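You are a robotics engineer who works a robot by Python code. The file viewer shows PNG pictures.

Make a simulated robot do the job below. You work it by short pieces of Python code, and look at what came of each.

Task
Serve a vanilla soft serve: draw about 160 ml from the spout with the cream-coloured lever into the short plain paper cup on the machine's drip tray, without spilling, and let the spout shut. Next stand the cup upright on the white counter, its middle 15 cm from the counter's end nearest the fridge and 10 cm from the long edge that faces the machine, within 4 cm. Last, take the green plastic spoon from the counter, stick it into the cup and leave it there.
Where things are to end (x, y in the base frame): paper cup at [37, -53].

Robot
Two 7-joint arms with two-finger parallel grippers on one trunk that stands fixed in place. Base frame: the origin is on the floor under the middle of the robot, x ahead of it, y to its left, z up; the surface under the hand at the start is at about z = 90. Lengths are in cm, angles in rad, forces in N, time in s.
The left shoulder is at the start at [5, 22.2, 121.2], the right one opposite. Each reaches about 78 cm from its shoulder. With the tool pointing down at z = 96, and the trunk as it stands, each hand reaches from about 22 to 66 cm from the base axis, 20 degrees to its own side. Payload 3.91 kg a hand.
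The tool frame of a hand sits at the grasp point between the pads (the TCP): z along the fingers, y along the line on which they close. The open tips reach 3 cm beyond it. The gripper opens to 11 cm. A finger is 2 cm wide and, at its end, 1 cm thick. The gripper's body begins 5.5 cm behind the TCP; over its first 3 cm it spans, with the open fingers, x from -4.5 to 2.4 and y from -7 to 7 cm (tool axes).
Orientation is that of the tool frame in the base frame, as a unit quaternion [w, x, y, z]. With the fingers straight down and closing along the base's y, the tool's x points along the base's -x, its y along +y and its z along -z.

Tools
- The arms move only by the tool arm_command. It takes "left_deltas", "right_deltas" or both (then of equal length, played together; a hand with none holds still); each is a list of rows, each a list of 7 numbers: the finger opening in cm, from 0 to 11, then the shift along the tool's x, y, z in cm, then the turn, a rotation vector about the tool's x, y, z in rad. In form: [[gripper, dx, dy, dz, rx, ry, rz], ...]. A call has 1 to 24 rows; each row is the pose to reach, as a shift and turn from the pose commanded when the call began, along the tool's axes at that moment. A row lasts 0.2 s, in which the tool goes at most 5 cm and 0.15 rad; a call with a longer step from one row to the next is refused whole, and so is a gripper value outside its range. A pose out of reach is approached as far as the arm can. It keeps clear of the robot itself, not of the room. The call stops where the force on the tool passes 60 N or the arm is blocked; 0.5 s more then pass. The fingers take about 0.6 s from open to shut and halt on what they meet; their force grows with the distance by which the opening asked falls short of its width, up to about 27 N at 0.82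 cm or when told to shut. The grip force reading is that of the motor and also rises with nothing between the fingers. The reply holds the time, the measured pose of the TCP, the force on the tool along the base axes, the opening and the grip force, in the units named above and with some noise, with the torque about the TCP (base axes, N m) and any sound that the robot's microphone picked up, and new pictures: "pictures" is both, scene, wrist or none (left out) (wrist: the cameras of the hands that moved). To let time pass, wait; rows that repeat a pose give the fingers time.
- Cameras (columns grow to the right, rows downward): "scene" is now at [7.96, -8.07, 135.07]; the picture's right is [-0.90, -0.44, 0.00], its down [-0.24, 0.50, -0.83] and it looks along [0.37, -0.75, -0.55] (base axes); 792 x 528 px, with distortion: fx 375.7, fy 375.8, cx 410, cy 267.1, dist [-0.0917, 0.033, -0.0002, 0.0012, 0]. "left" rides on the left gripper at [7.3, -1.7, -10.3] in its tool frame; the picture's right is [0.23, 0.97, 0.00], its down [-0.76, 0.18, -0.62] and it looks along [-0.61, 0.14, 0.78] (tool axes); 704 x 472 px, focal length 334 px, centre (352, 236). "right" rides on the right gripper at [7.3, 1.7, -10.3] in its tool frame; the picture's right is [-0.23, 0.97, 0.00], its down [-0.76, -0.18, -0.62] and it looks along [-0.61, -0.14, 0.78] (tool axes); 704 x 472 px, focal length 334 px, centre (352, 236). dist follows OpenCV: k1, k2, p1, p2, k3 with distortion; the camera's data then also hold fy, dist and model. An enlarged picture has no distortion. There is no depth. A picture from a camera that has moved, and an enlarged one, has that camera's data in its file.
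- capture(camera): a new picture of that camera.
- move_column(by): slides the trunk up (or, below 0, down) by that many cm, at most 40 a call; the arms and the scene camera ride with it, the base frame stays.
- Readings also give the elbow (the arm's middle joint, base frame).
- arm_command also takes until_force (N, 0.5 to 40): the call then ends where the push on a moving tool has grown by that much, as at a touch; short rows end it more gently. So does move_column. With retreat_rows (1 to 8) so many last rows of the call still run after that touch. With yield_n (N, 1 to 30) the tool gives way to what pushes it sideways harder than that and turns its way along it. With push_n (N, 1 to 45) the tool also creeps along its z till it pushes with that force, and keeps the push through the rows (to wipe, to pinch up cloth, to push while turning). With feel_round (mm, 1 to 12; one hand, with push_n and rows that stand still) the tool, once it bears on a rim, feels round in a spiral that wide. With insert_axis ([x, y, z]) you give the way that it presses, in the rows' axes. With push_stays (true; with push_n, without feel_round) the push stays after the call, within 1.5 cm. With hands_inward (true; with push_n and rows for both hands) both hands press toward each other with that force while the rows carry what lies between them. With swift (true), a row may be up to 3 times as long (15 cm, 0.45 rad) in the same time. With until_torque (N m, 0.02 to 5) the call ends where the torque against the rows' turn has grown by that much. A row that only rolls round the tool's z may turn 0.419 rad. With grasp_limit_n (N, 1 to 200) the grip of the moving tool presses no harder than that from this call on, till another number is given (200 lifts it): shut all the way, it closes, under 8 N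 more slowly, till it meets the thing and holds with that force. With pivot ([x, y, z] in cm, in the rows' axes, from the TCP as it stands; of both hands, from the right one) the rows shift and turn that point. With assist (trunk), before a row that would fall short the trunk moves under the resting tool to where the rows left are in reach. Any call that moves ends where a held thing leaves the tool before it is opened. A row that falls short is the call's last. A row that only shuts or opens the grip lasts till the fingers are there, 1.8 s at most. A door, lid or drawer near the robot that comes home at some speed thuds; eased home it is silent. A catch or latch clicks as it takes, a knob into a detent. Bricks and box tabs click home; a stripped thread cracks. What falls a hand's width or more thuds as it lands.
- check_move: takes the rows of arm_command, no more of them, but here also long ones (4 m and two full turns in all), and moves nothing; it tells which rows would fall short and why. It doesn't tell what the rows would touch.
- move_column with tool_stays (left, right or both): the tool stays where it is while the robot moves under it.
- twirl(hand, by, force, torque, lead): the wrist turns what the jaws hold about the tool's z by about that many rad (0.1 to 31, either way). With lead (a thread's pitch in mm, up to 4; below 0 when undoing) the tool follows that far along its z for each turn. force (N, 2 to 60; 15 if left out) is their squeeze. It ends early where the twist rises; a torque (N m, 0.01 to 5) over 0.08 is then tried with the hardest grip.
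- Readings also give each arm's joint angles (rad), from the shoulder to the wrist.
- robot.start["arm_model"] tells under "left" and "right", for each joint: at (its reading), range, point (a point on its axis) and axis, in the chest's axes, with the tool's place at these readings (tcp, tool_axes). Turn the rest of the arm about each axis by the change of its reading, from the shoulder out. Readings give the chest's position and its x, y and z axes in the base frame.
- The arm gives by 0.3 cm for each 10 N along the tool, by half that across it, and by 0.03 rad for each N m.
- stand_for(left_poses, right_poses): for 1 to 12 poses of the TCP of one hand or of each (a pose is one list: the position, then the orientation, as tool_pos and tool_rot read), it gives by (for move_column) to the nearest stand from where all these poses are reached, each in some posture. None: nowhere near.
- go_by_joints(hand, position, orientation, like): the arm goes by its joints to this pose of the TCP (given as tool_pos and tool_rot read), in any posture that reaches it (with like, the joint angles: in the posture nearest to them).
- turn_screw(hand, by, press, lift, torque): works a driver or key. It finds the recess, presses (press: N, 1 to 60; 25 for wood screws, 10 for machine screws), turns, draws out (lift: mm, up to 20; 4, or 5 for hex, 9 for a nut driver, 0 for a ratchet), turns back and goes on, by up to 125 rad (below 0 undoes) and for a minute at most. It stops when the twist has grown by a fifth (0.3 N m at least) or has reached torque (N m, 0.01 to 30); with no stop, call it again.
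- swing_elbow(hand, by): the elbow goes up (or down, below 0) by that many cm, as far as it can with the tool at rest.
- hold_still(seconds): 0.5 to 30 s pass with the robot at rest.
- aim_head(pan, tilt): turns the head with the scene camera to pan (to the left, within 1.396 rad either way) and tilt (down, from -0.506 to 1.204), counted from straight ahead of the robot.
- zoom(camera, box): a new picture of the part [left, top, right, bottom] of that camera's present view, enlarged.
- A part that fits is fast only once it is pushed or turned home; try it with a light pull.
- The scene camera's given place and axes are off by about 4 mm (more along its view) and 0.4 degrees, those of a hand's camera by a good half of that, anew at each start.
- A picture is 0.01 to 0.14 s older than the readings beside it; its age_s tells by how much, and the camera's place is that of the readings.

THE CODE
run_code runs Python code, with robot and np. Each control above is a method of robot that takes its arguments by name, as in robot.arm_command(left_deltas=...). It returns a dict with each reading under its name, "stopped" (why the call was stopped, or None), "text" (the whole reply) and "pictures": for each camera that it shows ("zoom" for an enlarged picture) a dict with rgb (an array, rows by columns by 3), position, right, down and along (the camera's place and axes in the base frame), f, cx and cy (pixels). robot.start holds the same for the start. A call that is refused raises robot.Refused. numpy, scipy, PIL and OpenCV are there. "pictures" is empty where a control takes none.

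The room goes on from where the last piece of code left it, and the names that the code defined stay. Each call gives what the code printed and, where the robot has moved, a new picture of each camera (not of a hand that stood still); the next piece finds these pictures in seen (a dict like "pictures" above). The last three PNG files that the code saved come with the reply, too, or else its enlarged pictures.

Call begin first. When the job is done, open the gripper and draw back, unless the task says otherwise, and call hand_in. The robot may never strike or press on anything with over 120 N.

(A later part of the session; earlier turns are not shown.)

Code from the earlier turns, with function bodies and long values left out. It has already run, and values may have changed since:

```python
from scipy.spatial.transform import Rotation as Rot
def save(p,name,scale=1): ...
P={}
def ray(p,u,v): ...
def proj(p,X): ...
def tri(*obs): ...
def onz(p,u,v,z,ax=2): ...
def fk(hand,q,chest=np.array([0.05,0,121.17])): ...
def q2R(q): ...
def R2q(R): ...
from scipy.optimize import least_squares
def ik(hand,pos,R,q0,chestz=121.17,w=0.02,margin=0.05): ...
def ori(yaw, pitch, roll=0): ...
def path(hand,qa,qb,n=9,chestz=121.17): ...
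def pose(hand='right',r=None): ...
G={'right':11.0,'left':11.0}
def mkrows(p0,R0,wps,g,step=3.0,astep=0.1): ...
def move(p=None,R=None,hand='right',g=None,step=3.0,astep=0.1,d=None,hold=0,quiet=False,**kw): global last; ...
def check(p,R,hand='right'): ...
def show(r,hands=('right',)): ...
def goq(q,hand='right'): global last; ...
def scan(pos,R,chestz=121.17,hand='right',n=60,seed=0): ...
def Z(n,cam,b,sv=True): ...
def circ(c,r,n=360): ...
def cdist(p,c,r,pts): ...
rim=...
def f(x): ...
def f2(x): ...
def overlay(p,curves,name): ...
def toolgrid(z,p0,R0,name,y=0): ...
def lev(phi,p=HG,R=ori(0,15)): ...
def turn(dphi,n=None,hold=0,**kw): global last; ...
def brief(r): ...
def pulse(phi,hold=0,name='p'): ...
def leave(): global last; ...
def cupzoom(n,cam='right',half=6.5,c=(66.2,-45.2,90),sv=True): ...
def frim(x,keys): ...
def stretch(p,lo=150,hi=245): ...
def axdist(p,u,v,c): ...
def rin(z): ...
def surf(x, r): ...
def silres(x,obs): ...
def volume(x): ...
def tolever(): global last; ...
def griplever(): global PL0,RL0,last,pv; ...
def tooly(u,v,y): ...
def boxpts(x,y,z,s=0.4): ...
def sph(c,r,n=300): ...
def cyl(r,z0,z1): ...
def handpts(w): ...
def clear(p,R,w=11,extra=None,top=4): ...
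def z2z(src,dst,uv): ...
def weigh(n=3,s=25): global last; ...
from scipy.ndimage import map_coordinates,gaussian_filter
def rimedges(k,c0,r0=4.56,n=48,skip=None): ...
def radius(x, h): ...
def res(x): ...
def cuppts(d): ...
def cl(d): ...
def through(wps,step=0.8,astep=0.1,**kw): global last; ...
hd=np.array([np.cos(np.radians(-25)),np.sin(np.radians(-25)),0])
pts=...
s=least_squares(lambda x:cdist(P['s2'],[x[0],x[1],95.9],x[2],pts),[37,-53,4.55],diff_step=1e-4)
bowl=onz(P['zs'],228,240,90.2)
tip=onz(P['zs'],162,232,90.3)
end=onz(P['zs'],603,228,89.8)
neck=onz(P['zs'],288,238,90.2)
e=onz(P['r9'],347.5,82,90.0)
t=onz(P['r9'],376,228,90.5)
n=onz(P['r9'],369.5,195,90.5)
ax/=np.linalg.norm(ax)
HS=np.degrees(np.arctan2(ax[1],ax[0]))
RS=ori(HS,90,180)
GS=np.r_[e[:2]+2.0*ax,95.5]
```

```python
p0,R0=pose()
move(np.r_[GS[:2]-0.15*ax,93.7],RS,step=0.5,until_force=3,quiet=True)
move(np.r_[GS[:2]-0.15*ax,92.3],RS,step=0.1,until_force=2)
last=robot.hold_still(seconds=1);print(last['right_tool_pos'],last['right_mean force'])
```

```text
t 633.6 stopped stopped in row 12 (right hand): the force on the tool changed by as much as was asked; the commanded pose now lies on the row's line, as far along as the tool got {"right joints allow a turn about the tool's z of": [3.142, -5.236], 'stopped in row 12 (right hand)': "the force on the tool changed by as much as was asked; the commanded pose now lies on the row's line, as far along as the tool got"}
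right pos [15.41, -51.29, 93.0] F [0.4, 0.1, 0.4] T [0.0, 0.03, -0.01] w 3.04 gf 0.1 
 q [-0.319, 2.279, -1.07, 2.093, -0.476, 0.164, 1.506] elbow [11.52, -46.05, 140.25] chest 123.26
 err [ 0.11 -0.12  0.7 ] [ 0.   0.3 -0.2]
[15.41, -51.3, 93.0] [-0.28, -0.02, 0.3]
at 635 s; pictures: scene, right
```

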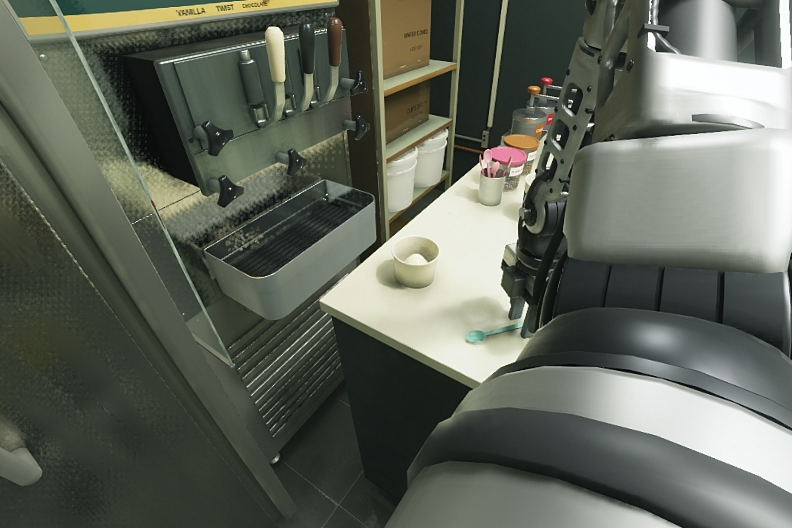

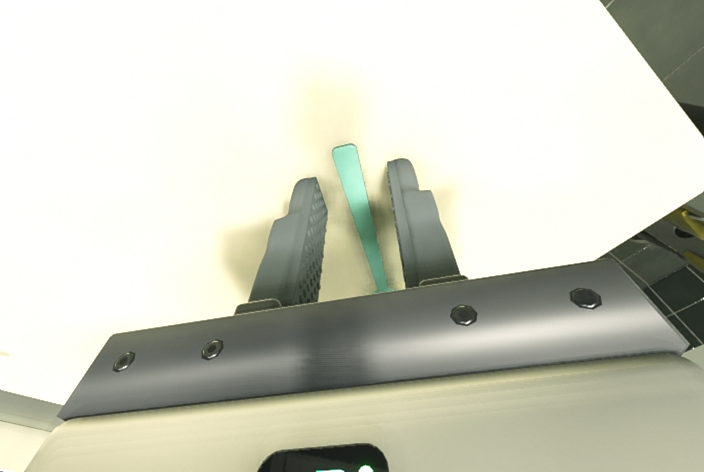

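```python
last=robot.arm_command(right_deltas=[[1.9,0,0,-0.02,0,0,0]]*3);show(last)
G['right']=0
last=robot.arm_command(right_deltas=[[0,0,0,0,0,0,0]]*7,grasp_limit_n=14);show(last)
move(d=[0,0,3],step=0.6)
Z('k2','right',[270,110,450,330]);
```

```text
t 635.4 stopped None {'left_mean force': [-0.04, 0.25, 0.02], 'right_mean force': [-0.27, 0.22, -0.28], "right joints allow a turn about the tool's z of": [3.142, -5.236]}
right pos [15.31, -51.14, 92.95] F [-0.1, -0.7, -0.9] T [-0.01, 0.0, -0.02] w 1.93 gf 0.0 
 q [-0.319, 2.279, -1.07, 2.096, -0.476, 0.161, 1.506] elbow [11.67, -45.88, 140.19] chest 123.27
t 637.4 stopped None {'left_mean force': [-0.16, -0.01, 0.0], 'right_mean force': [-0.05, 0.02, 0.06], "right joints allow a turn about the tool's z of": [3.142, -5.236]}
right pos [15.31, -51.14, 92.95] F [0.0, -0.7, 0.4] T [-0.02, -0.04, 0.03] w 0.94 gf 13.0 
 q [-0.319, 2.281, -1.07, 2.096, -0.476, 0.162, 1.506] elbow [11.67, -45.88, 140.19] chest 123.27
t 638.6 stopped None {"right joints allow a turn about the tool's z of": [2.967, -5.236]}
right pos [15.21, -51.16, 95.98] F [-0.8, 0.0, -0.6] T [0.03, -0.02, 0.01] w 0.94 gf 13.0 
 q [-0.223, 2.363, -1.121, 2.131, -0.459, 0.236, 1.482] elbow [10.16, -44.11, 142.57] chest 123.27
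 err [-0.1  -0.02  0.03] [-0.1 -0.2  0. ]
at 639 s; pictures: scene, right, k2.png
```

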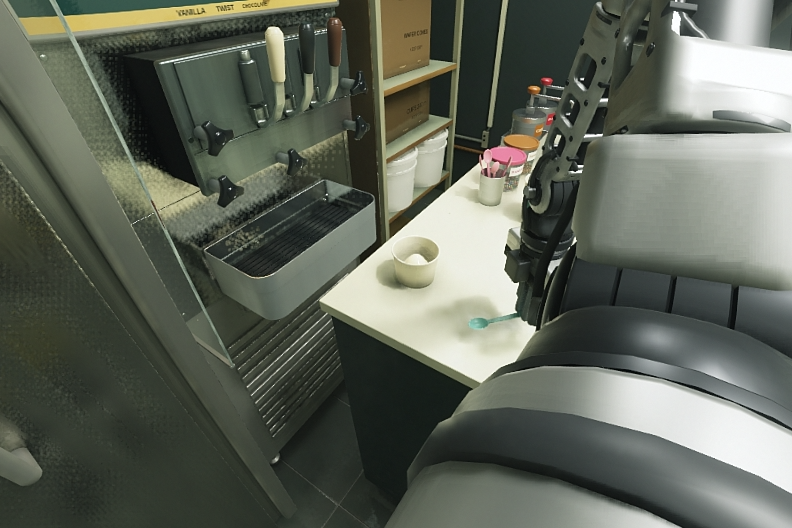

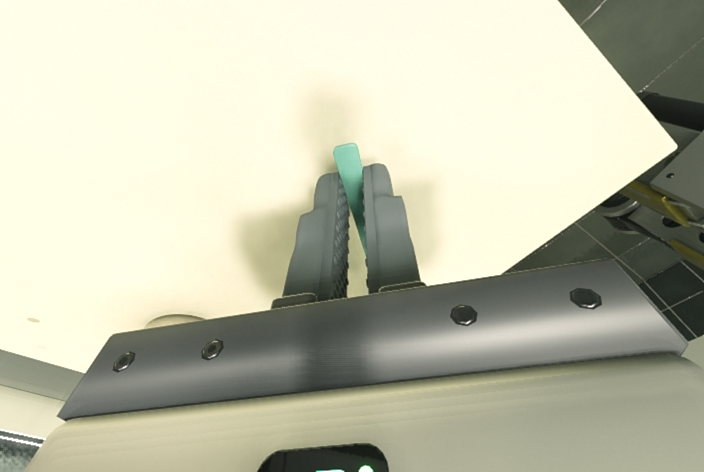

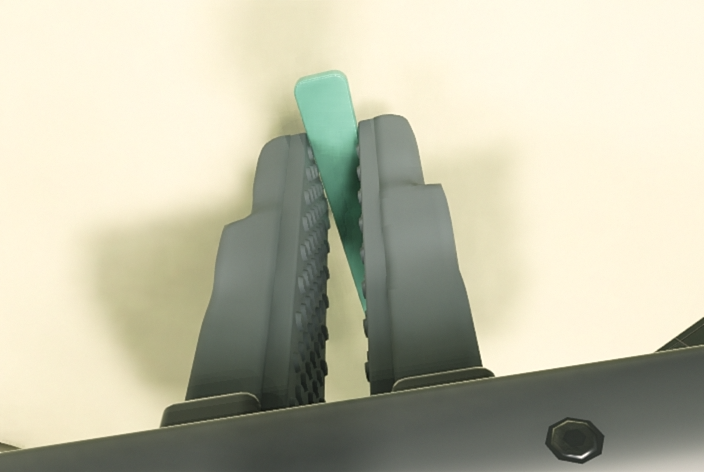

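```python
SP=np.array([-9.8,0,2.35])
CUP=np.array([36.9,-53.0])
RI=ori(-40,10)
def tcp_for(tip,R): return np.array(tip)-R@SP
T1=tcp_for([*CUP,101],RI);print(T1,tcp_for([*CUP,91],RI))
move([20,-54,106],ori(-131,90),step=2,quiet=True)
move([25,-54,108],ori(-40,85),step=2,astep=0.1)
check(T1,RI);check(tcp_for([*CUP,91],RI),RI)
move(T1,RI,step=2,astep=0.09)
r=robot.aim_head(pan=-1.0,tilt=0.62)
cupzoom('s3','scene',11,c=(37,-53,100));
```

```text
[ 36.431 -52.606 111.059] [ 36.431 -52.606 101.059]
t 643.9 stopped None {"right joints allow a turn about the tool's z of": [2.967, -3.665]}
right pos [25.1, -53.84, 107.84] F [0.1, -0.5, 0.1] T [-0.01, 0.02, 0.02] w 0.94 gf 13.1 
 q [0.374, 2.278, -0.88, 1.955, -1.08, 0.949, 0.518] elbow [-0.64, -46.12, 140.63] chest 123.3
 err [ 0.1   0.16 -0.16] [-0.1  0.  -0. ]
right hand would fall short: row 1 (row 1: joint 5 at its end (1 is at the shoulder); short by 2.5 cm and 0.279 rad; another posture of the arm reaches the last pose; with assist the robot looks for a place from which the rows are in reach)
right hand would fall short: row 1 (row 1: joint 2, 5 at its end (1 is at the shoulder); short by 3.9 cm and 0.384 rad; another posture of the arm reaches the last pose; with assist the robot looks for a place from which the rows are in reach)
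t 647.2 stopped None {'right hand out of reach, approached as far as the arm can': 'row 13 (row 13: joint 5 at its end (1 is at the shoulder); short by 1.0 cm and 0.105 rad)', "right joints allow a turn about the tool's z of": [2.443, -4.538]}
right pos [34.09, -52.96, 110.39] F [0.0, 0.4, 0.2] T [0.0, -0.01, -0.01] w 0.94 gf 13.0 
 q [1.428, 2.026, -1.662, 2.372, -2.852, 1.019, 1.534] elbow [-6.32, -49.61, 124.05] chest 122.91
 err [-2.34 -0.35 -0.67] [10.2 11.9  0. ]
at 648 s; pictures: scene, right, s3.png
```

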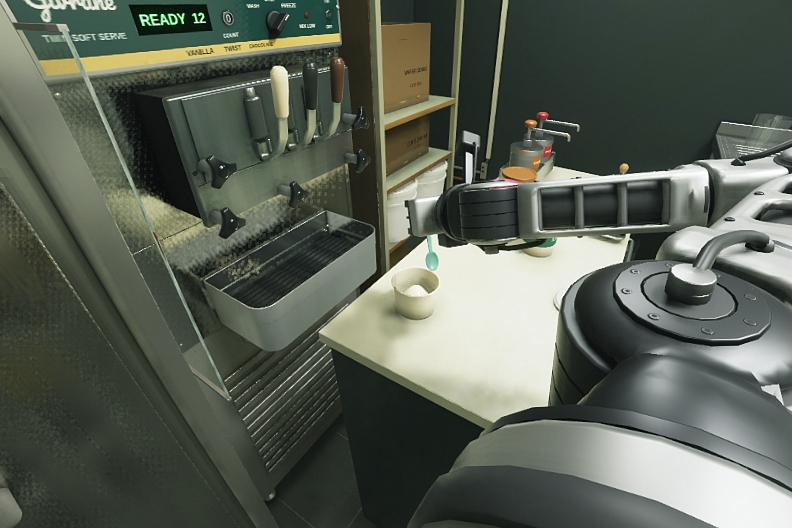

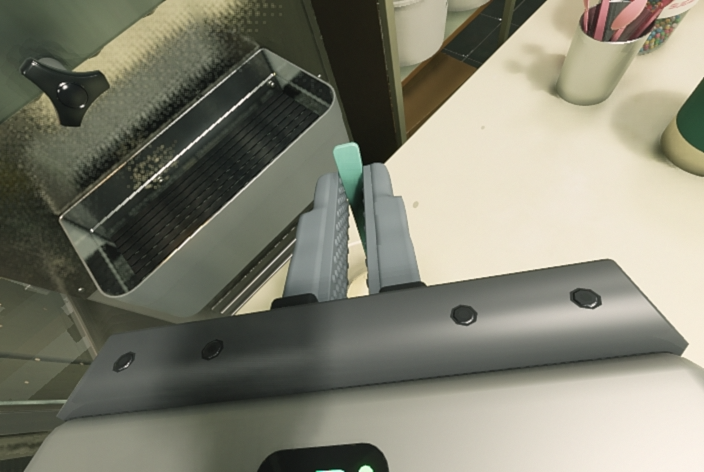

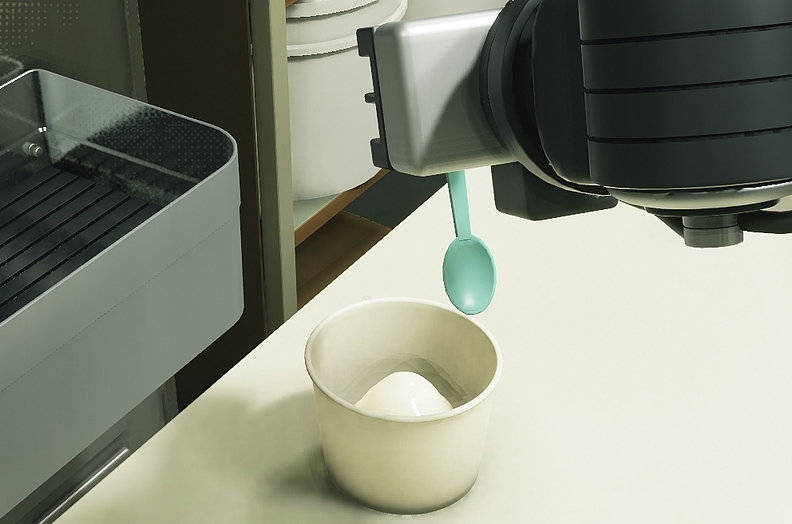

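```python
def checkseq(wps):
    p0,R0=pose();rr=[[0.]+(R0.T@(p-p0)).tolist()+Rot.from_matrix(R0.T@R).as_rotvec().tolist() for p,R in wps]
    return robot.check_move(right_deltas=rr)['text']
for yaw,pit in [(0,10),(15,10),(0,20),(-15,20),(-25,25)]:
    Rr=ori(yaw,pit)
    w=[(np.array([33,-54,111.]),ori(-25,50)),(np.array([35,-53,111.]),ori(yaw+5,45)),(tcp_for([*CUP,101],Rr),Rr),(tcp_for([*CUP,91],Rr),Rr)]
    print(yaw,pit,checkseq(w))
```

```text
0 10 every row is in reach
15 10 every row is in reach
0 20 every row is in reach
-15 20 every row is in reach
-25 25 every row is in reach
at 648 s; pictures: scene
```

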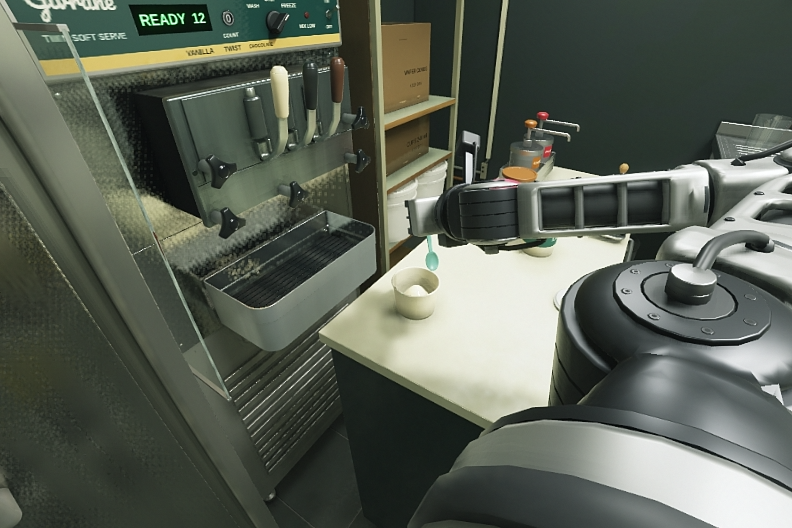

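```python
RI=ori(0,10)
move([33,-54,111.],ori(-25,50),step=2,astep=0.08)
move([35,-53,111.],ori(5,45),step=2,astep=0.08)
move(tcp_for([*CUP,101],RI),RI,step=2,astep=0.07)
cupzoom('s4','scene',11,c=(37,-53,100));
```

```text
t 650.0 stopped None {"right joints allow a turn about the tool's z of": [2.443, -5.061]}
right pos [32.81, -54.09, 110.87] F [1.1, -0.4, 0.9] T [0.0, -0.03, 0.01] w 0.94 gf 13.3 
 q [1.283, 2.077, -1.311, 2.14, -1.857, 0.909, 0.661] elbow [-7.2, -49.19, 127.18] chest 123.06
 err [-0.19 -0.09 -0.13] [ 0.1 -0.1  0.4]
t 651.7 stopped None {"right joints allow a turn about the tool's z of": [5.061, -2.793]}
right pos [35.2, -53.14, 111.13] F [0.5, 0.5, -0.8] T [0.02, -0.03, 0.02] w 0.94 gf 13.3 
 q [1.381, 2.051, -1.408, 1.958, -1.33, 0.763, -0.239] elbow [-6.85, -49.58, 125.84] chest 123.06
 err [ 0.2  -0.14  0.13] [-0.4  0.2 -0.6]
t 654.0 stopped None {"right joints allow a turn about the tool's z of": [5.934, -2.443]}
right pos [36.03, -52.76, 110.97] F [0.8, -0.2, 0.3] T [0.01, 0.01, -0.02] w 0.94 gf 12.6 
 q [2.025, 2.274, -2.075, 2.026, -1.089, 0.244, -0.815] elbow [-10.74, -45.85, 115.15] chest 123.61
 err [-0.26  0.24 -0.09] [ 0.2 -0.2  0.1]
at 654 s; pictures: scene, right, s4.png
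```

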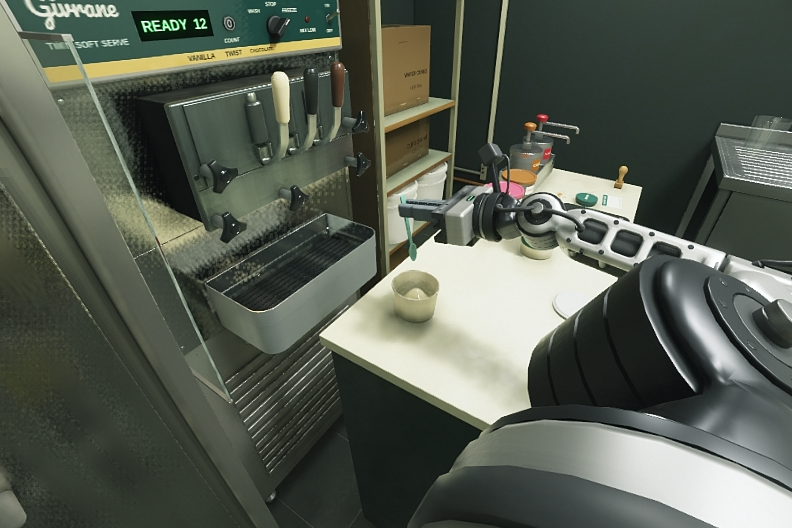

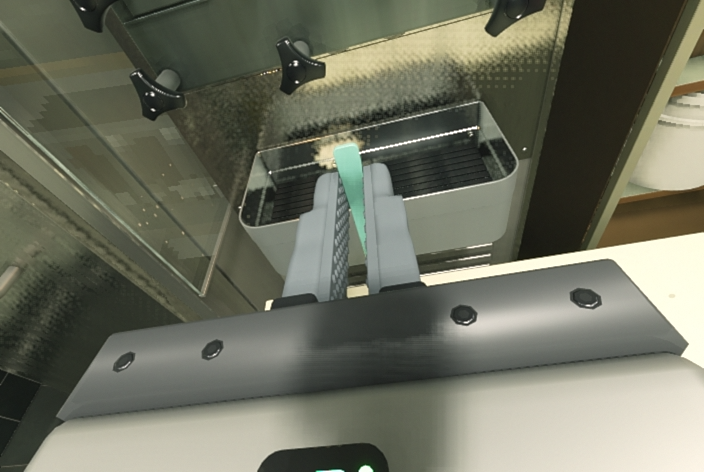

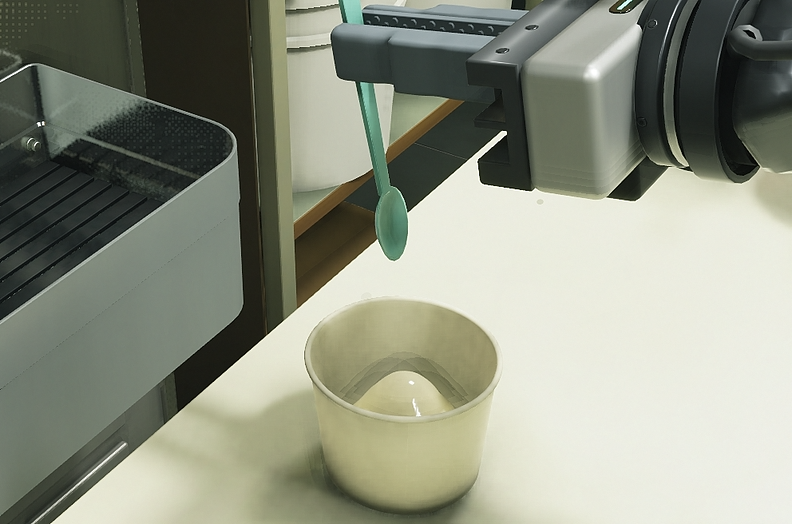

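```python
p0,R0=pose();print('tip pred',proj(P['s4'],p0+R0@SP),'cup pred',proj(P['s4'],[*CUP,95.9]))
print('tip',onz(P['s4'],394,261,-52.8,1),'cup',onz(P['s4'],403,360,95.9), 'base',onz(P['s4'],402,513,89.6))
move(tcp_for([36.7,-52.8,95.5],RI),RI,step=0.8,until_force=2.5)
cupzoom('s5','scene',9,c=(37,-53,97));
```

```text
tip pred [[400.929 251.943]] cup pred [[399.078 341.425]]
tip [ 37.074 -52.8   100.254] cup [ 36.067 -51.975  95.9  ] base [ 34.519 -49.512  89.6  ]
t 656.5 stopped None {"right joints allow a turn about the tool's z of": [6.109, -2.094]}
right pos [36.23, -52.92, 105.72] F [-0.3, 0.2, -0.5] T [0.01, 0.02, 0.02] w 0.94 gf 12.8 
 q [2.218, 2.347, -2.283, 1.946, -1.068, 0.281, -1.012] elbow [-9.93, -44.54, 110.67] chest 123.61
 err [ 0.14 -0.12  0.16] [-0.1  0.3  0.1]
at 657 s; pictures: scene, right, s5.png
```

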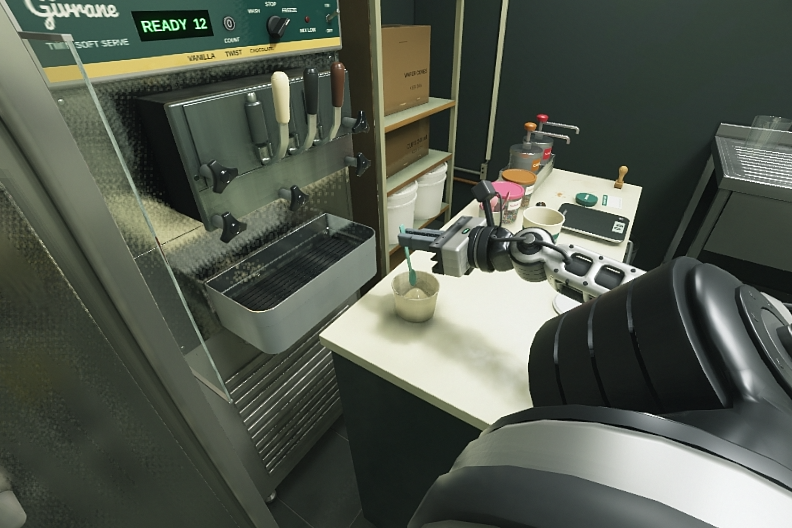

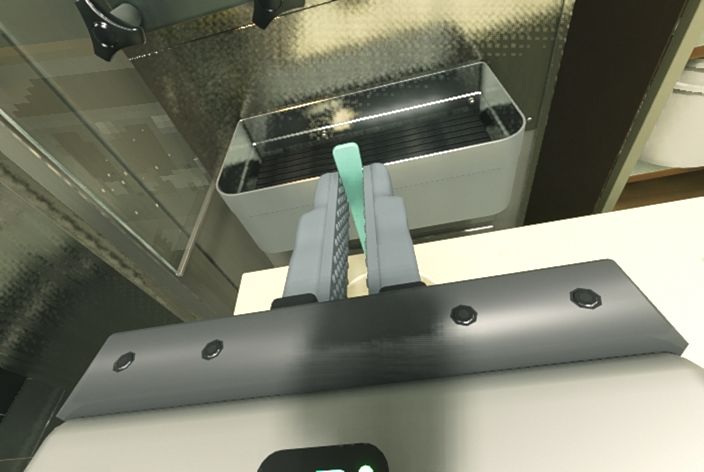

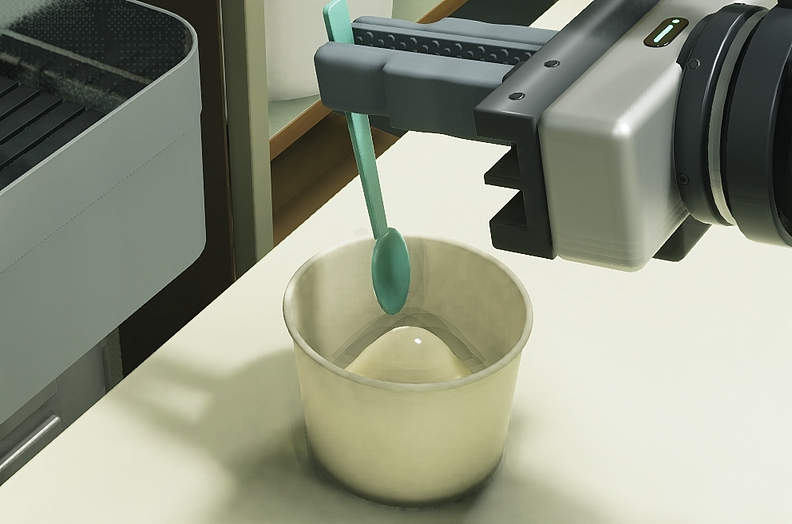

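```python
XY=[36.4,-53.0]
for zt in(94.5,93.5,92.5,91.6):
    move(tcp_for([*XY,zt],RI),RI,step=0.3,until_force=2.0,quiet=True);st=last['stopped']
    last=robot.hold_still(seconds=6);print(zt,last['right_tool_pos'],last['right_mean force'],st,last['right_elbow'])
    if st: break
cupzoom('s6','scene',9,c=(37,-53,96));
```

```text
94.5 [35.72, -52.92, 104.53] [0.08, -0.03, 0.01] None [-9.98, -43.5, 109.17]
93.5 [35.88, -53.23, 103.56] [-0.03, -0.04, -0.08] None [-9.96, -43.05, 108.98]
92.5 [35.72, -52.81, 102.44] [0.03, 0.11, -0.02] None [-9.77, -42.4, 107.45]
91.6 [35.89, -53.1, 101.83] [-0.02, -0.15, 0.04] None [-9.64, -42.29, 107.16]
at 685 s; pictures: scene, right, s6.png
```

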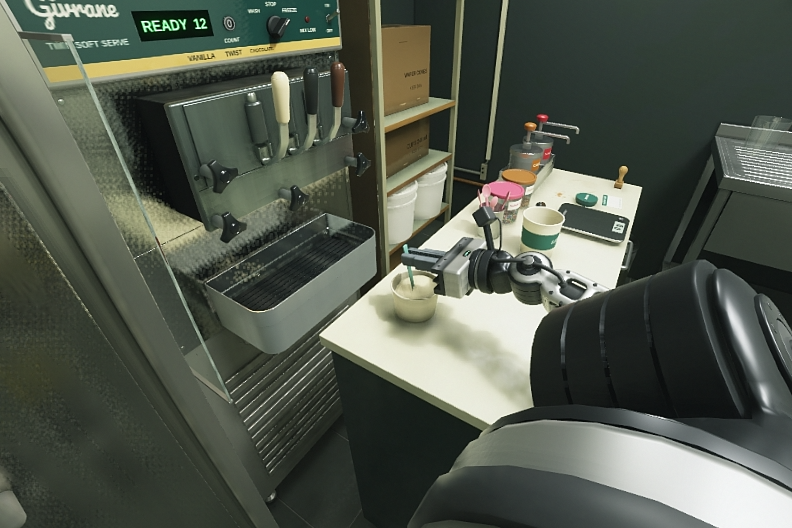

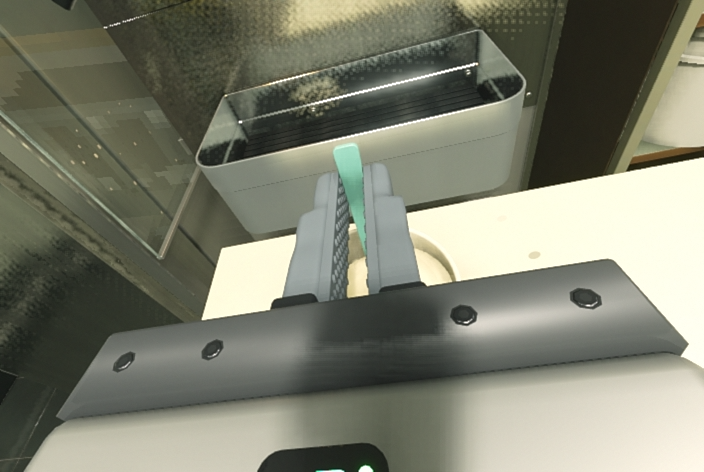

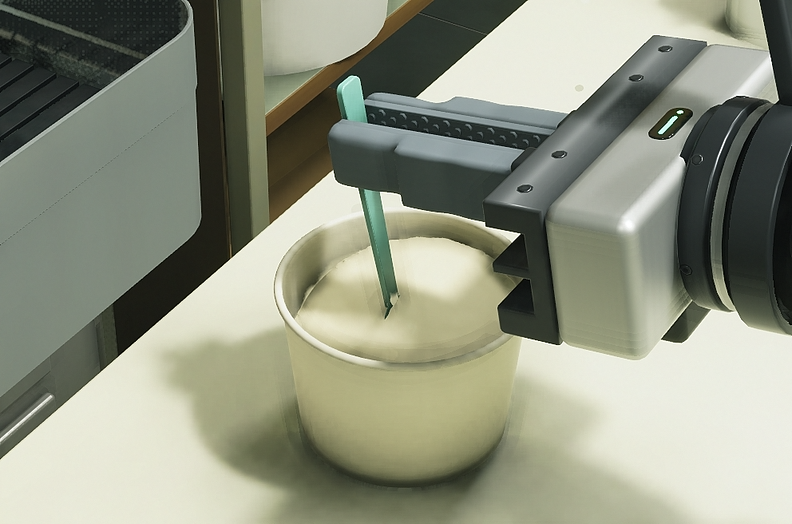

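```python
z=cupzoom('s7','scene',5.5,c=(36.6,-52.7,94.5),sv=False)
save(stretch(z,70,230),'s7.png',1.4)
Z('s8','right',[310,200,490,320]);
```

```text
at 685 s; pictures: s7.png, s8.png
```

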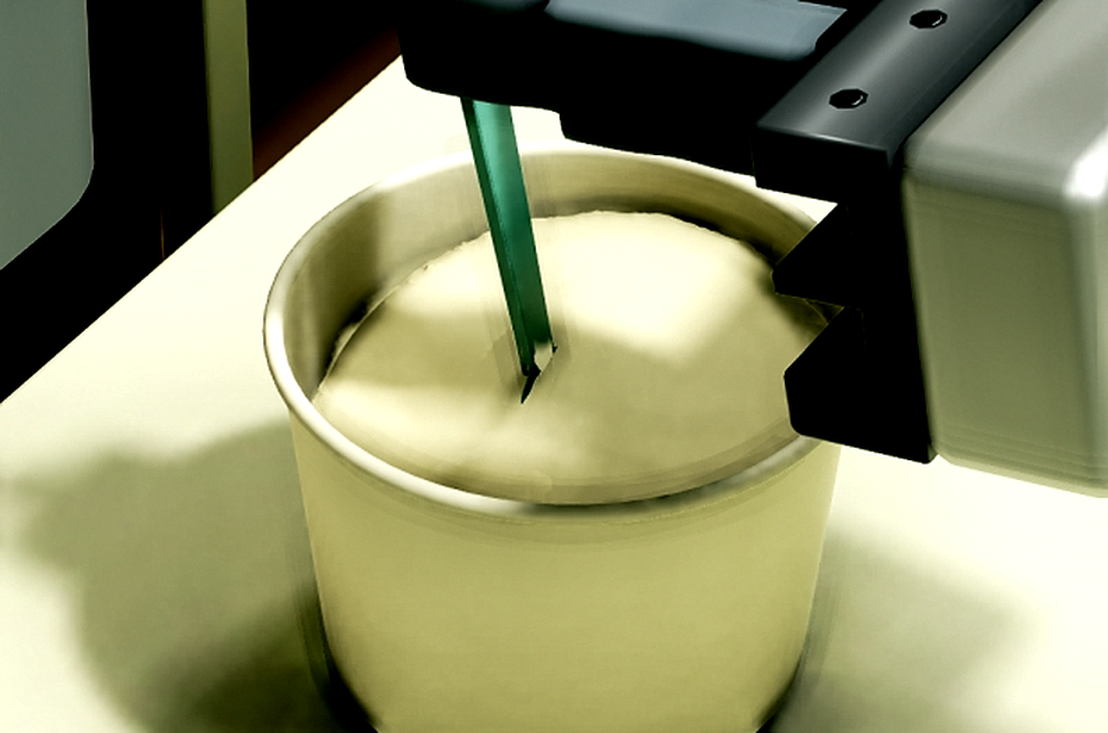

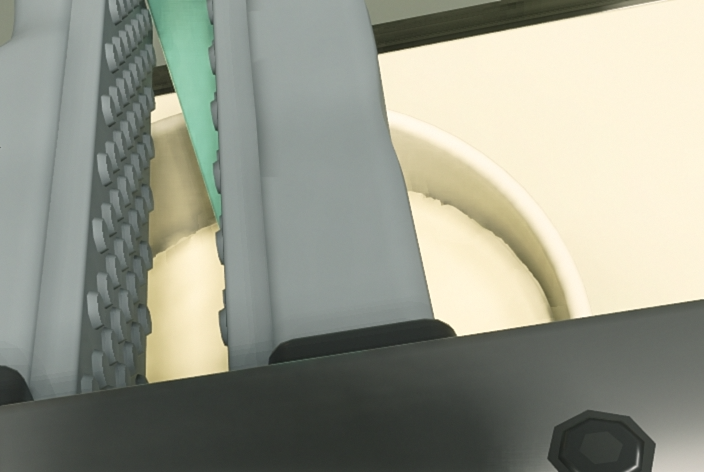

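```python
move(d=[0,0,-0.9],step=0.12,until_force=1.8)
last=robot.hold_still(seconds=2);print(last['right_mean force'])
G['right']=3.0
last=robot.arm_command(right_deltas=[[w,0,0,0,0,0,0] for w in(1.5,1.5,2.2,3,3,3)],grasp_limit_n=200)
last=robot.hold_still(seconds=2)
cupzoom('s9','scene',9,c=(37,-53,96));
```

```text
t 687.2 stopped None {"right joints allow a turn about the tool's z of": [6.109, -1.92]}
right pos [35.65, -52.94, 100.77] F [1.1, 0.2, -0.2] T [-0.02, -0.02, -0.02] w 0.94 gf 13.6 
 q [2.347, 2.447, -2.395, 1.866, -1.021, 0.337, -1.206] elbow [-9.62, -42.21, 106.9] chest 123.41
 err [-0.24  0.16 -0.16] [0. 0. 0.]
[-0.04, 0.07, -0.28]
at 693 s; pictures: scene, right, s9.png
```

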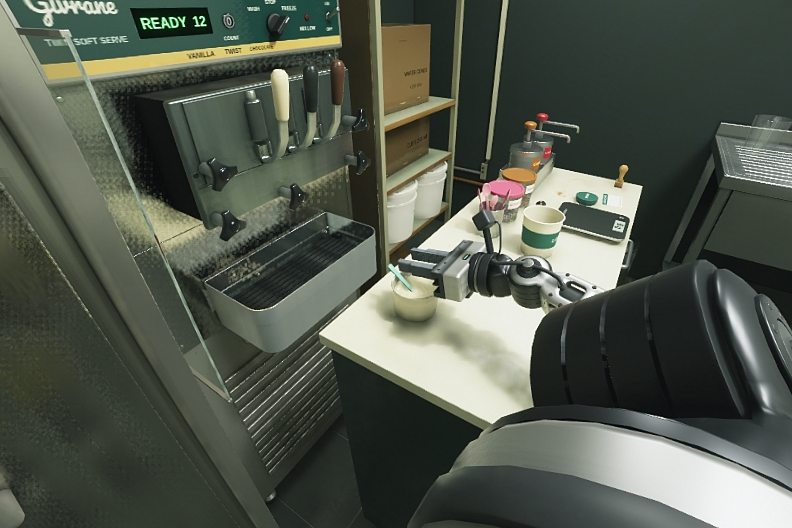

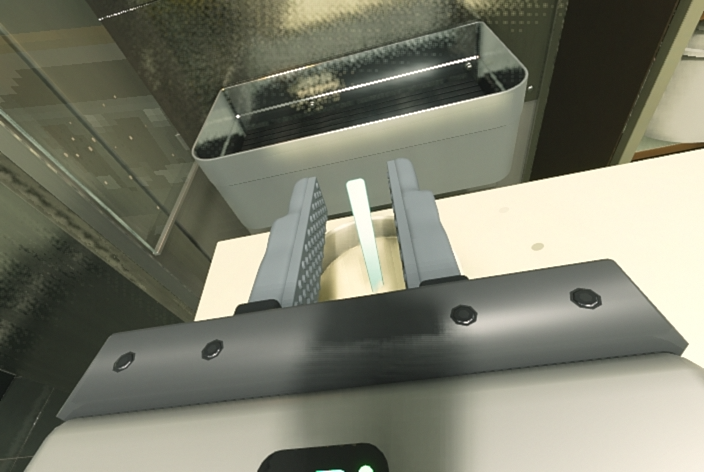

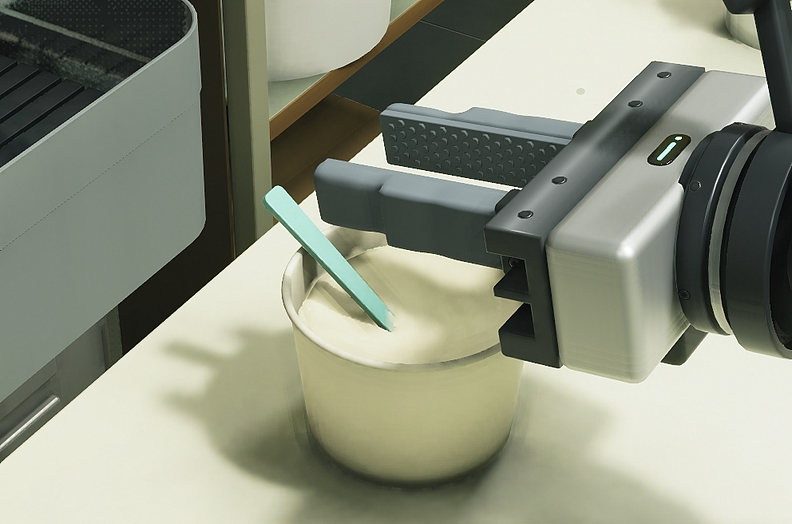

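```python
move(d=[-1,0,7],step=1.5,g=3,quiet=True)
move([34,-53,108],ori(0,45),g=11,step=2,astep=0.08)
cupzoom('t1','right',6.5,c=(36.7,-52.8,95));
cupzoom('t2','scene',7,c=(36.7,-52.8,95));
```

```text
t 696.6 stopped None {"right joints allow a turn about the tool's z of": [5.411, -2.793]}
right pos [33.99, -53.19, 107.9] F [0.9, -1.0, 1.6] T [0.0, 0.0, 0.0] w 10.98 gf 0.0 
 q [0.927, 2.122, -1.304, 2.014, -1.199, 0.387, -0.248] elbow [-5.64, -48.63, 132.38] chest 123.41
 err [-0.01 -0.19 -0.1 ] [ 0.1 -0.4 -0.1]
at 697 s; pictures: scene, right, t1.png, t2.png
```

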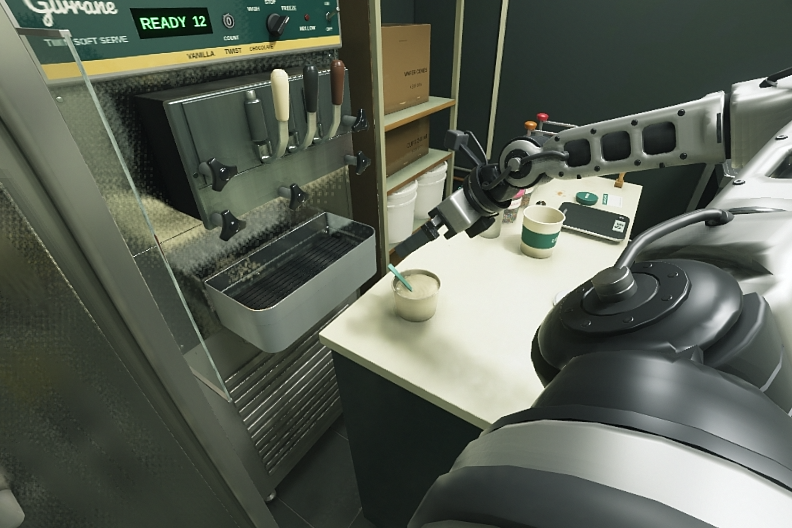

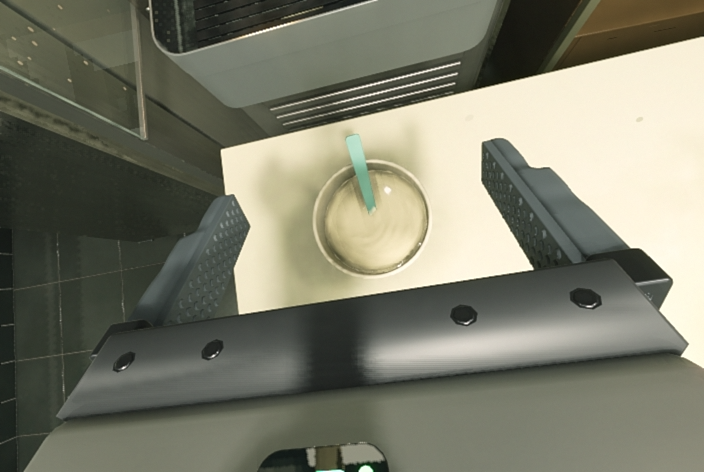

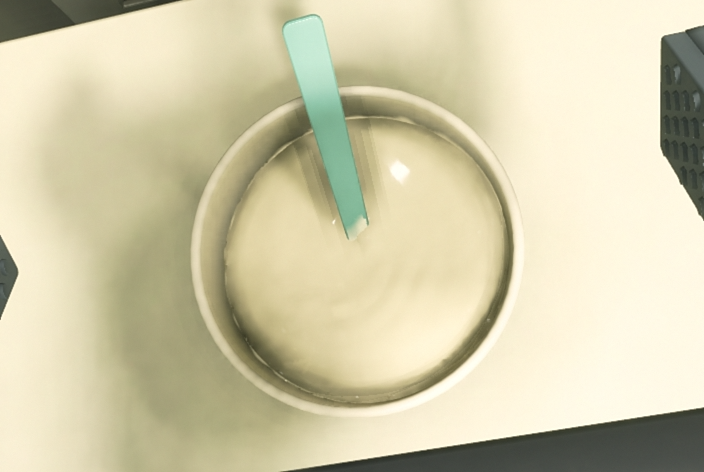

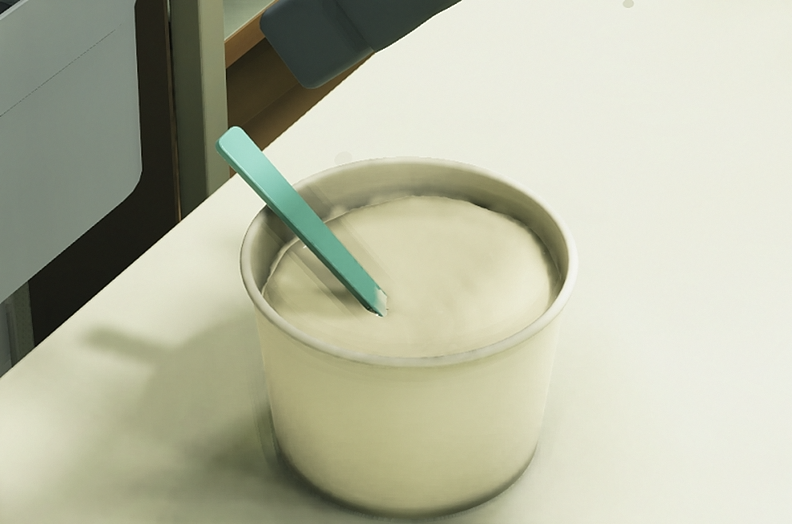

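```python
P['r10']=seen['right']
rim['t1']=[(191,255),(205,190),(250,127),(290,102),(370,86),(440,104),(495,155),(523,240),(508,315),(460,378),(390,413),(310,410),(240,368),(203,315)]
rim['t2']=[(240,258),(255,215),(330,167),(410,157),(490,170),(555,212),(578,265),(555,318),(490,357),(410,367),(330,353),(262,308)]
def f(x): return np.r_[cdist(P['t1'],x[:3],x[3],rim['t1']),cdist(P['t2'],x[:3],x[3],rim['t2'])]
s=least_squares(f,[36.7,-52.8,96,4.55],diff_step=1e-4);print('rim',s.x,np.abs(s.fun).mean());c=s.x
print('spoon entry',*tri((P['t1'],358,232),(P['t2'],383,305)),'spoon end',*tri((P['t1'],302,18),(P['t2'],227,136)))
def wallhit(p,uv,c):
    o,d=ray(p,*uv);t=np.linspace(10,90,16000);X=o+t[:,None]*d;g=np.linalg.norm(X[:,:2]-c[:2],axis=1)-(4.22-0.1*(c[2]-X[:,2]));i=np.where((g[:-1]<0)&(g[1:]>=0))[0]
    return round(float(c[2]-X[i[-1],2]),2) if len(i) else None
s=least_squares(lambda x:cdist(P['t2'],[x[0],x[1],c[2]],x[2],rim['t2']),[36.7,-52.8,4.55],diff_step=1e-4);c2=np.r_[s.x[:2],c[2]];print(s.x)
print('below rim, scene',[wallhit(P['t2'],uv,c2) for uv in[(266,280),(290,238),(345,205),(400,195),(450,197),(500,213),(540,243),(557,280)]])
s=least_squares(lambda x:cdist(P['t1'],[x[0],x[1],c[2]],x[2],rim['t1']),[36.7,-52.8,4.55],diff_step=1e-4);c1=np.r_[s.x[:2],c[2]];print(s.x)
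print('below rim, hand',[wallhit(P['t1'],uv,c1) for uv in[(224,270),(235,210),(275,153),(375,116),(425,127),(470,158)]])
k=P['r10'];print('corner',onz(k,221,149,89.7),'long edge',onz(k,450,93,89.7),onz(k,700,38,89.7),'end',onz(k,237,305,89.7))
```

```text
rim [ 36.348 -52.76   95.429   4.528] 0.9205962747996007
spoon entry [ 37.176 -52.811  93.329] [0.039 0.039] spoon end [ 42.209 -52.636  97.22 ] [0.038 0.038]
[ 36.366 -52.755   4.526]
below rim, scene [1.69, 1.29, 1.09, 1.03, 0.97, 0.98, 1.04, 1.3]
[ 36.337 -52.766   4.529]
below rim, hand [1.75, 1.84, 1.71, 1.33, 1.16, 0.97]
corner [ 47.33  -38.258  89.7  ] long edge [ 47.525 -61.529  89.7  ] [ 47.167 -82.095  89.7  ] end [ 31.366 -38.068  89.7  ]
at 697 s; pictures: none, as the robot has not moved
```

```python
def rect(p,z,c,half=4.6,n=460):
    g=np.linspace(-half,half,n);Y,X=np.meshgrid(-g,-g);pts=np.c_[c[0]+X.ravel(),c[1]+Y.ravel(),np.broadcast_to(z,X.shape).ravel()]
    uv=proj(p,pts);im=gaussian_filter(p['rgb'].astype(float).mean(2),1.0)
    return map_coordinates(im,[uv[:,1],uv[:,0]],order=1).reshape(n,n)
def nrm(a):
    m=np.median(a[130:330,130:330]);return np.clip(128+(a/m-1)*900,0,255).astype(np.uint8)
rows=[np.hstack([nrm(rect(P[k],c[2]-dz,c)) for dz in(1.0,1.8)]) for k in('t1','t2')]
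save(np.vstack(rows),'rect.png')
```

```text
at 697 s; pictures: rect.png
```

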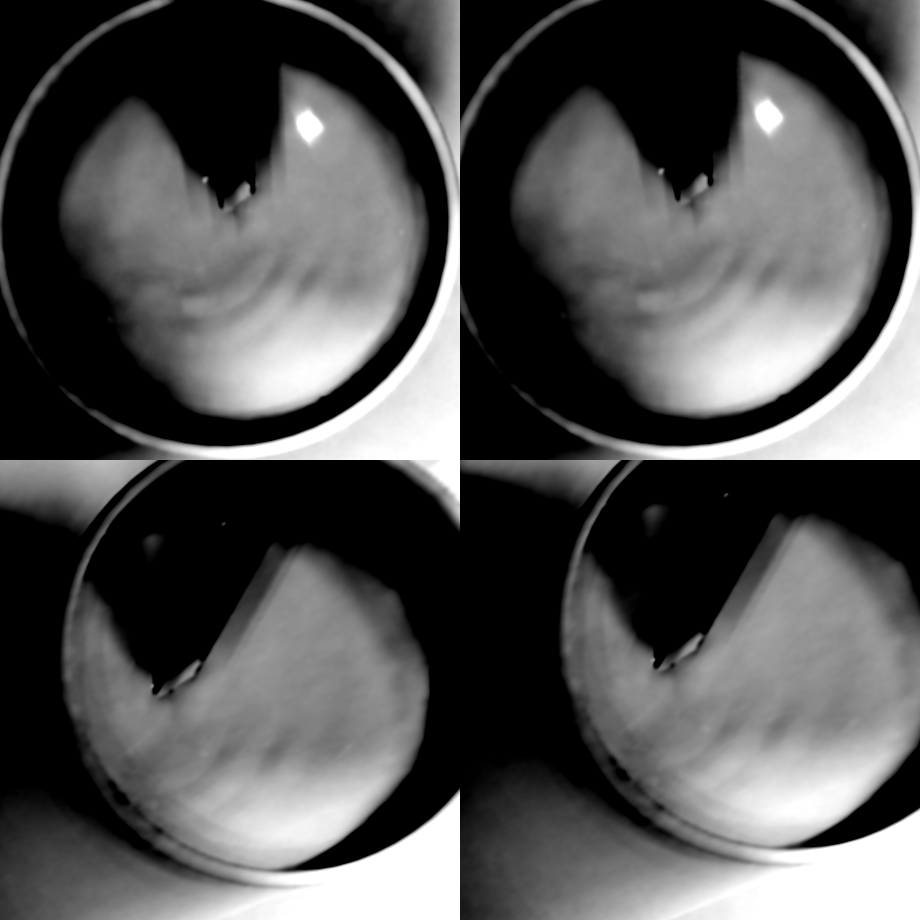

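```python
move([33,-55,122],ori(-10,35),g=11,step=2,astep=0.08)
last=robot.hold_still(seconds=12)
r=robot.aim_head(pan=-0.9,tilt=0.55);hp=r['pictures']['scene']
cupzoom('u1','scene',8,c=(36.7,-52.8,95))
c=proj(hp,[62,-50,106])[0];Z('u2','scene',[int(c[0]-195),int(c[1]-150),int(c[0]+195),int(c[1]+135)]);
print(onz(P['u1'],0,0,0) is not None, proj(P['u1'],[42.2,-52.64,97.22]))
```

```text
t 698.7 stopped None {"right joints allow a turn about the tool's z of": [4.014, -3.142]}
right pos [33.11, -54.85, 122.01] F [-0.8, 0.3, 0.2] T [0.04, 0.06, -0.03] w 10.98 gf 0.1 
 q [0.953, 2.328, -1.007, 2.046, -1.154, 0.501, -0.024] elbow [-9.95, -44.92, 135.15] chest 123.38
 err [0.11 0.15 0.01] [-0.3  0.2 -0. ]
True [[251.224 142.82 ]]
at 712 s; pictures: scene, right, u1.png, u2.png
```

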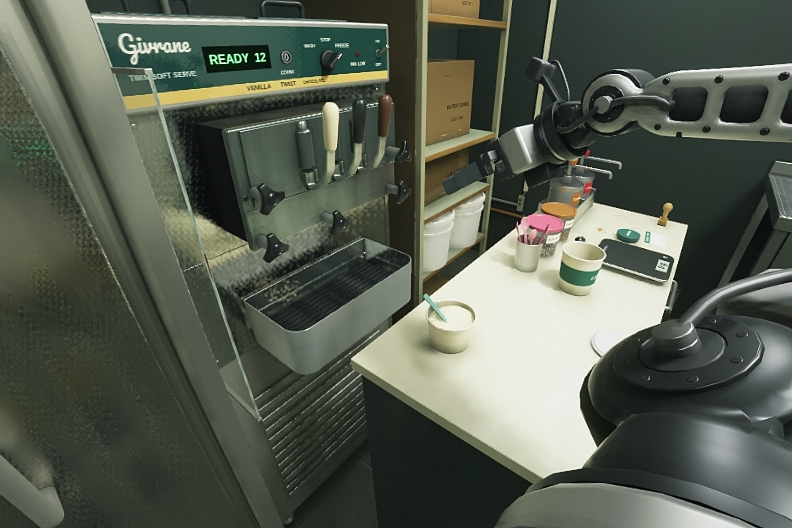

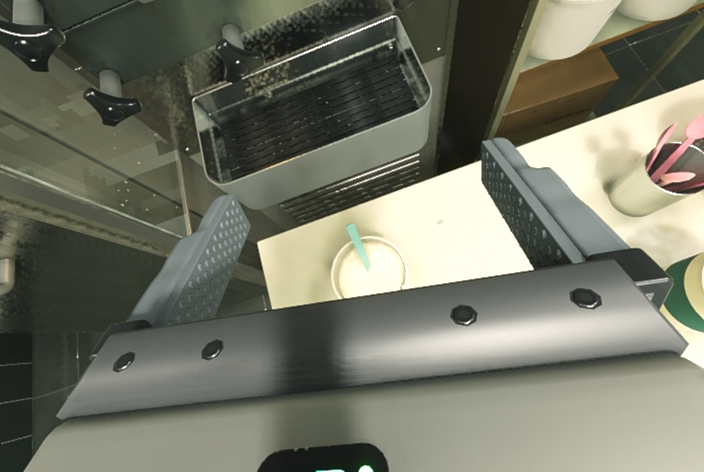

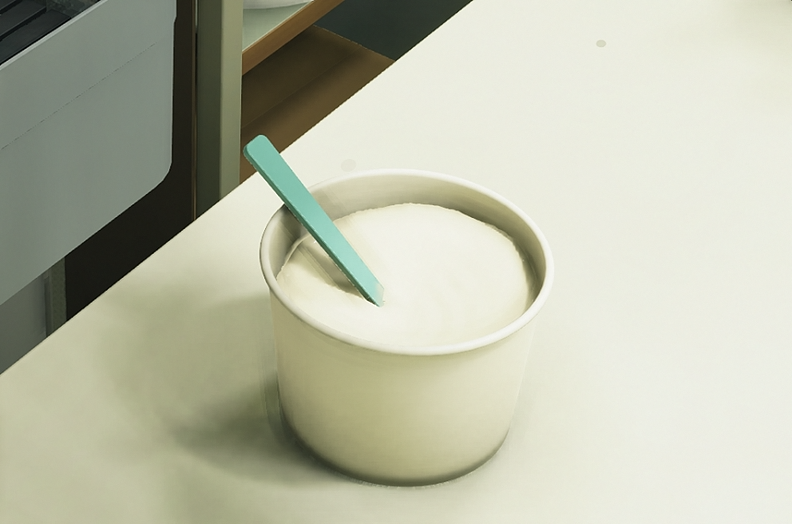

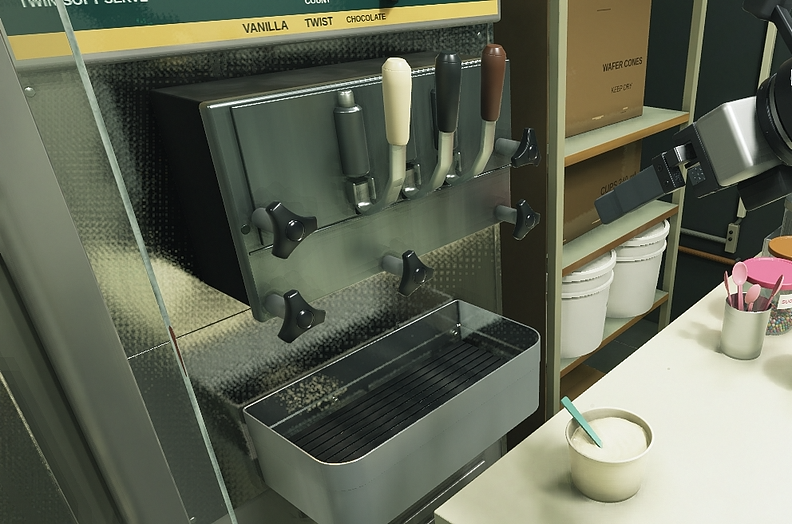

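```python
Z('w1','right',[190,25,350,135]);Z('w2','scene',[245,255,355,330]);
```

```text
at 712 s; pictures: w1.png, w2.png
```

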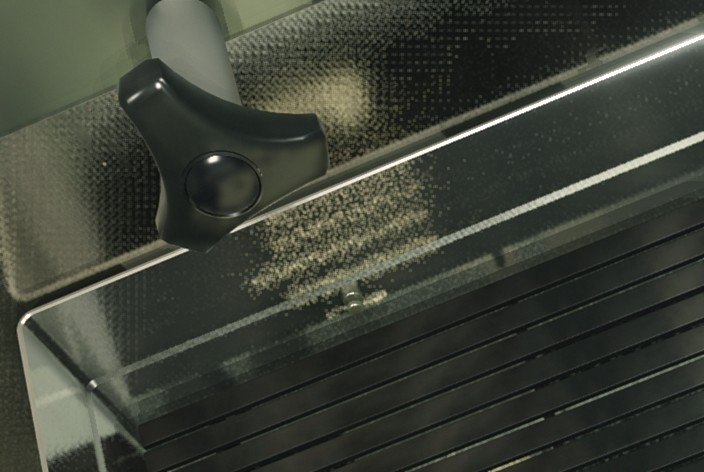

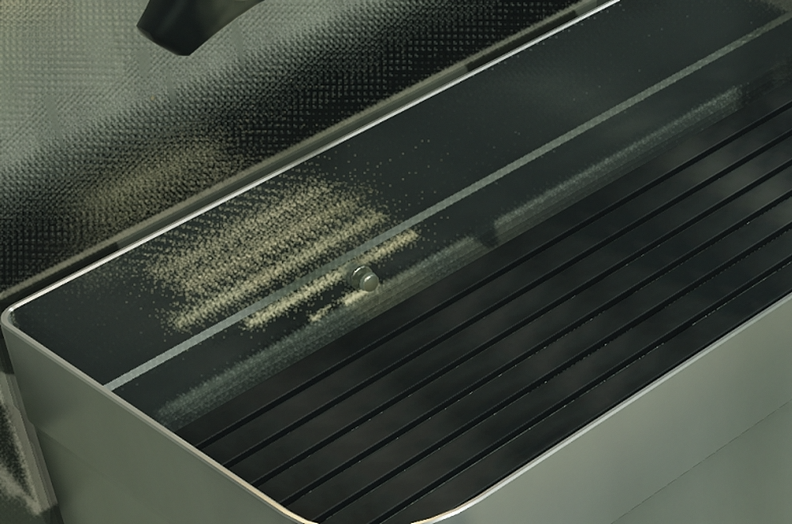

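Request:
hand_in()

```text
Handed in.
```

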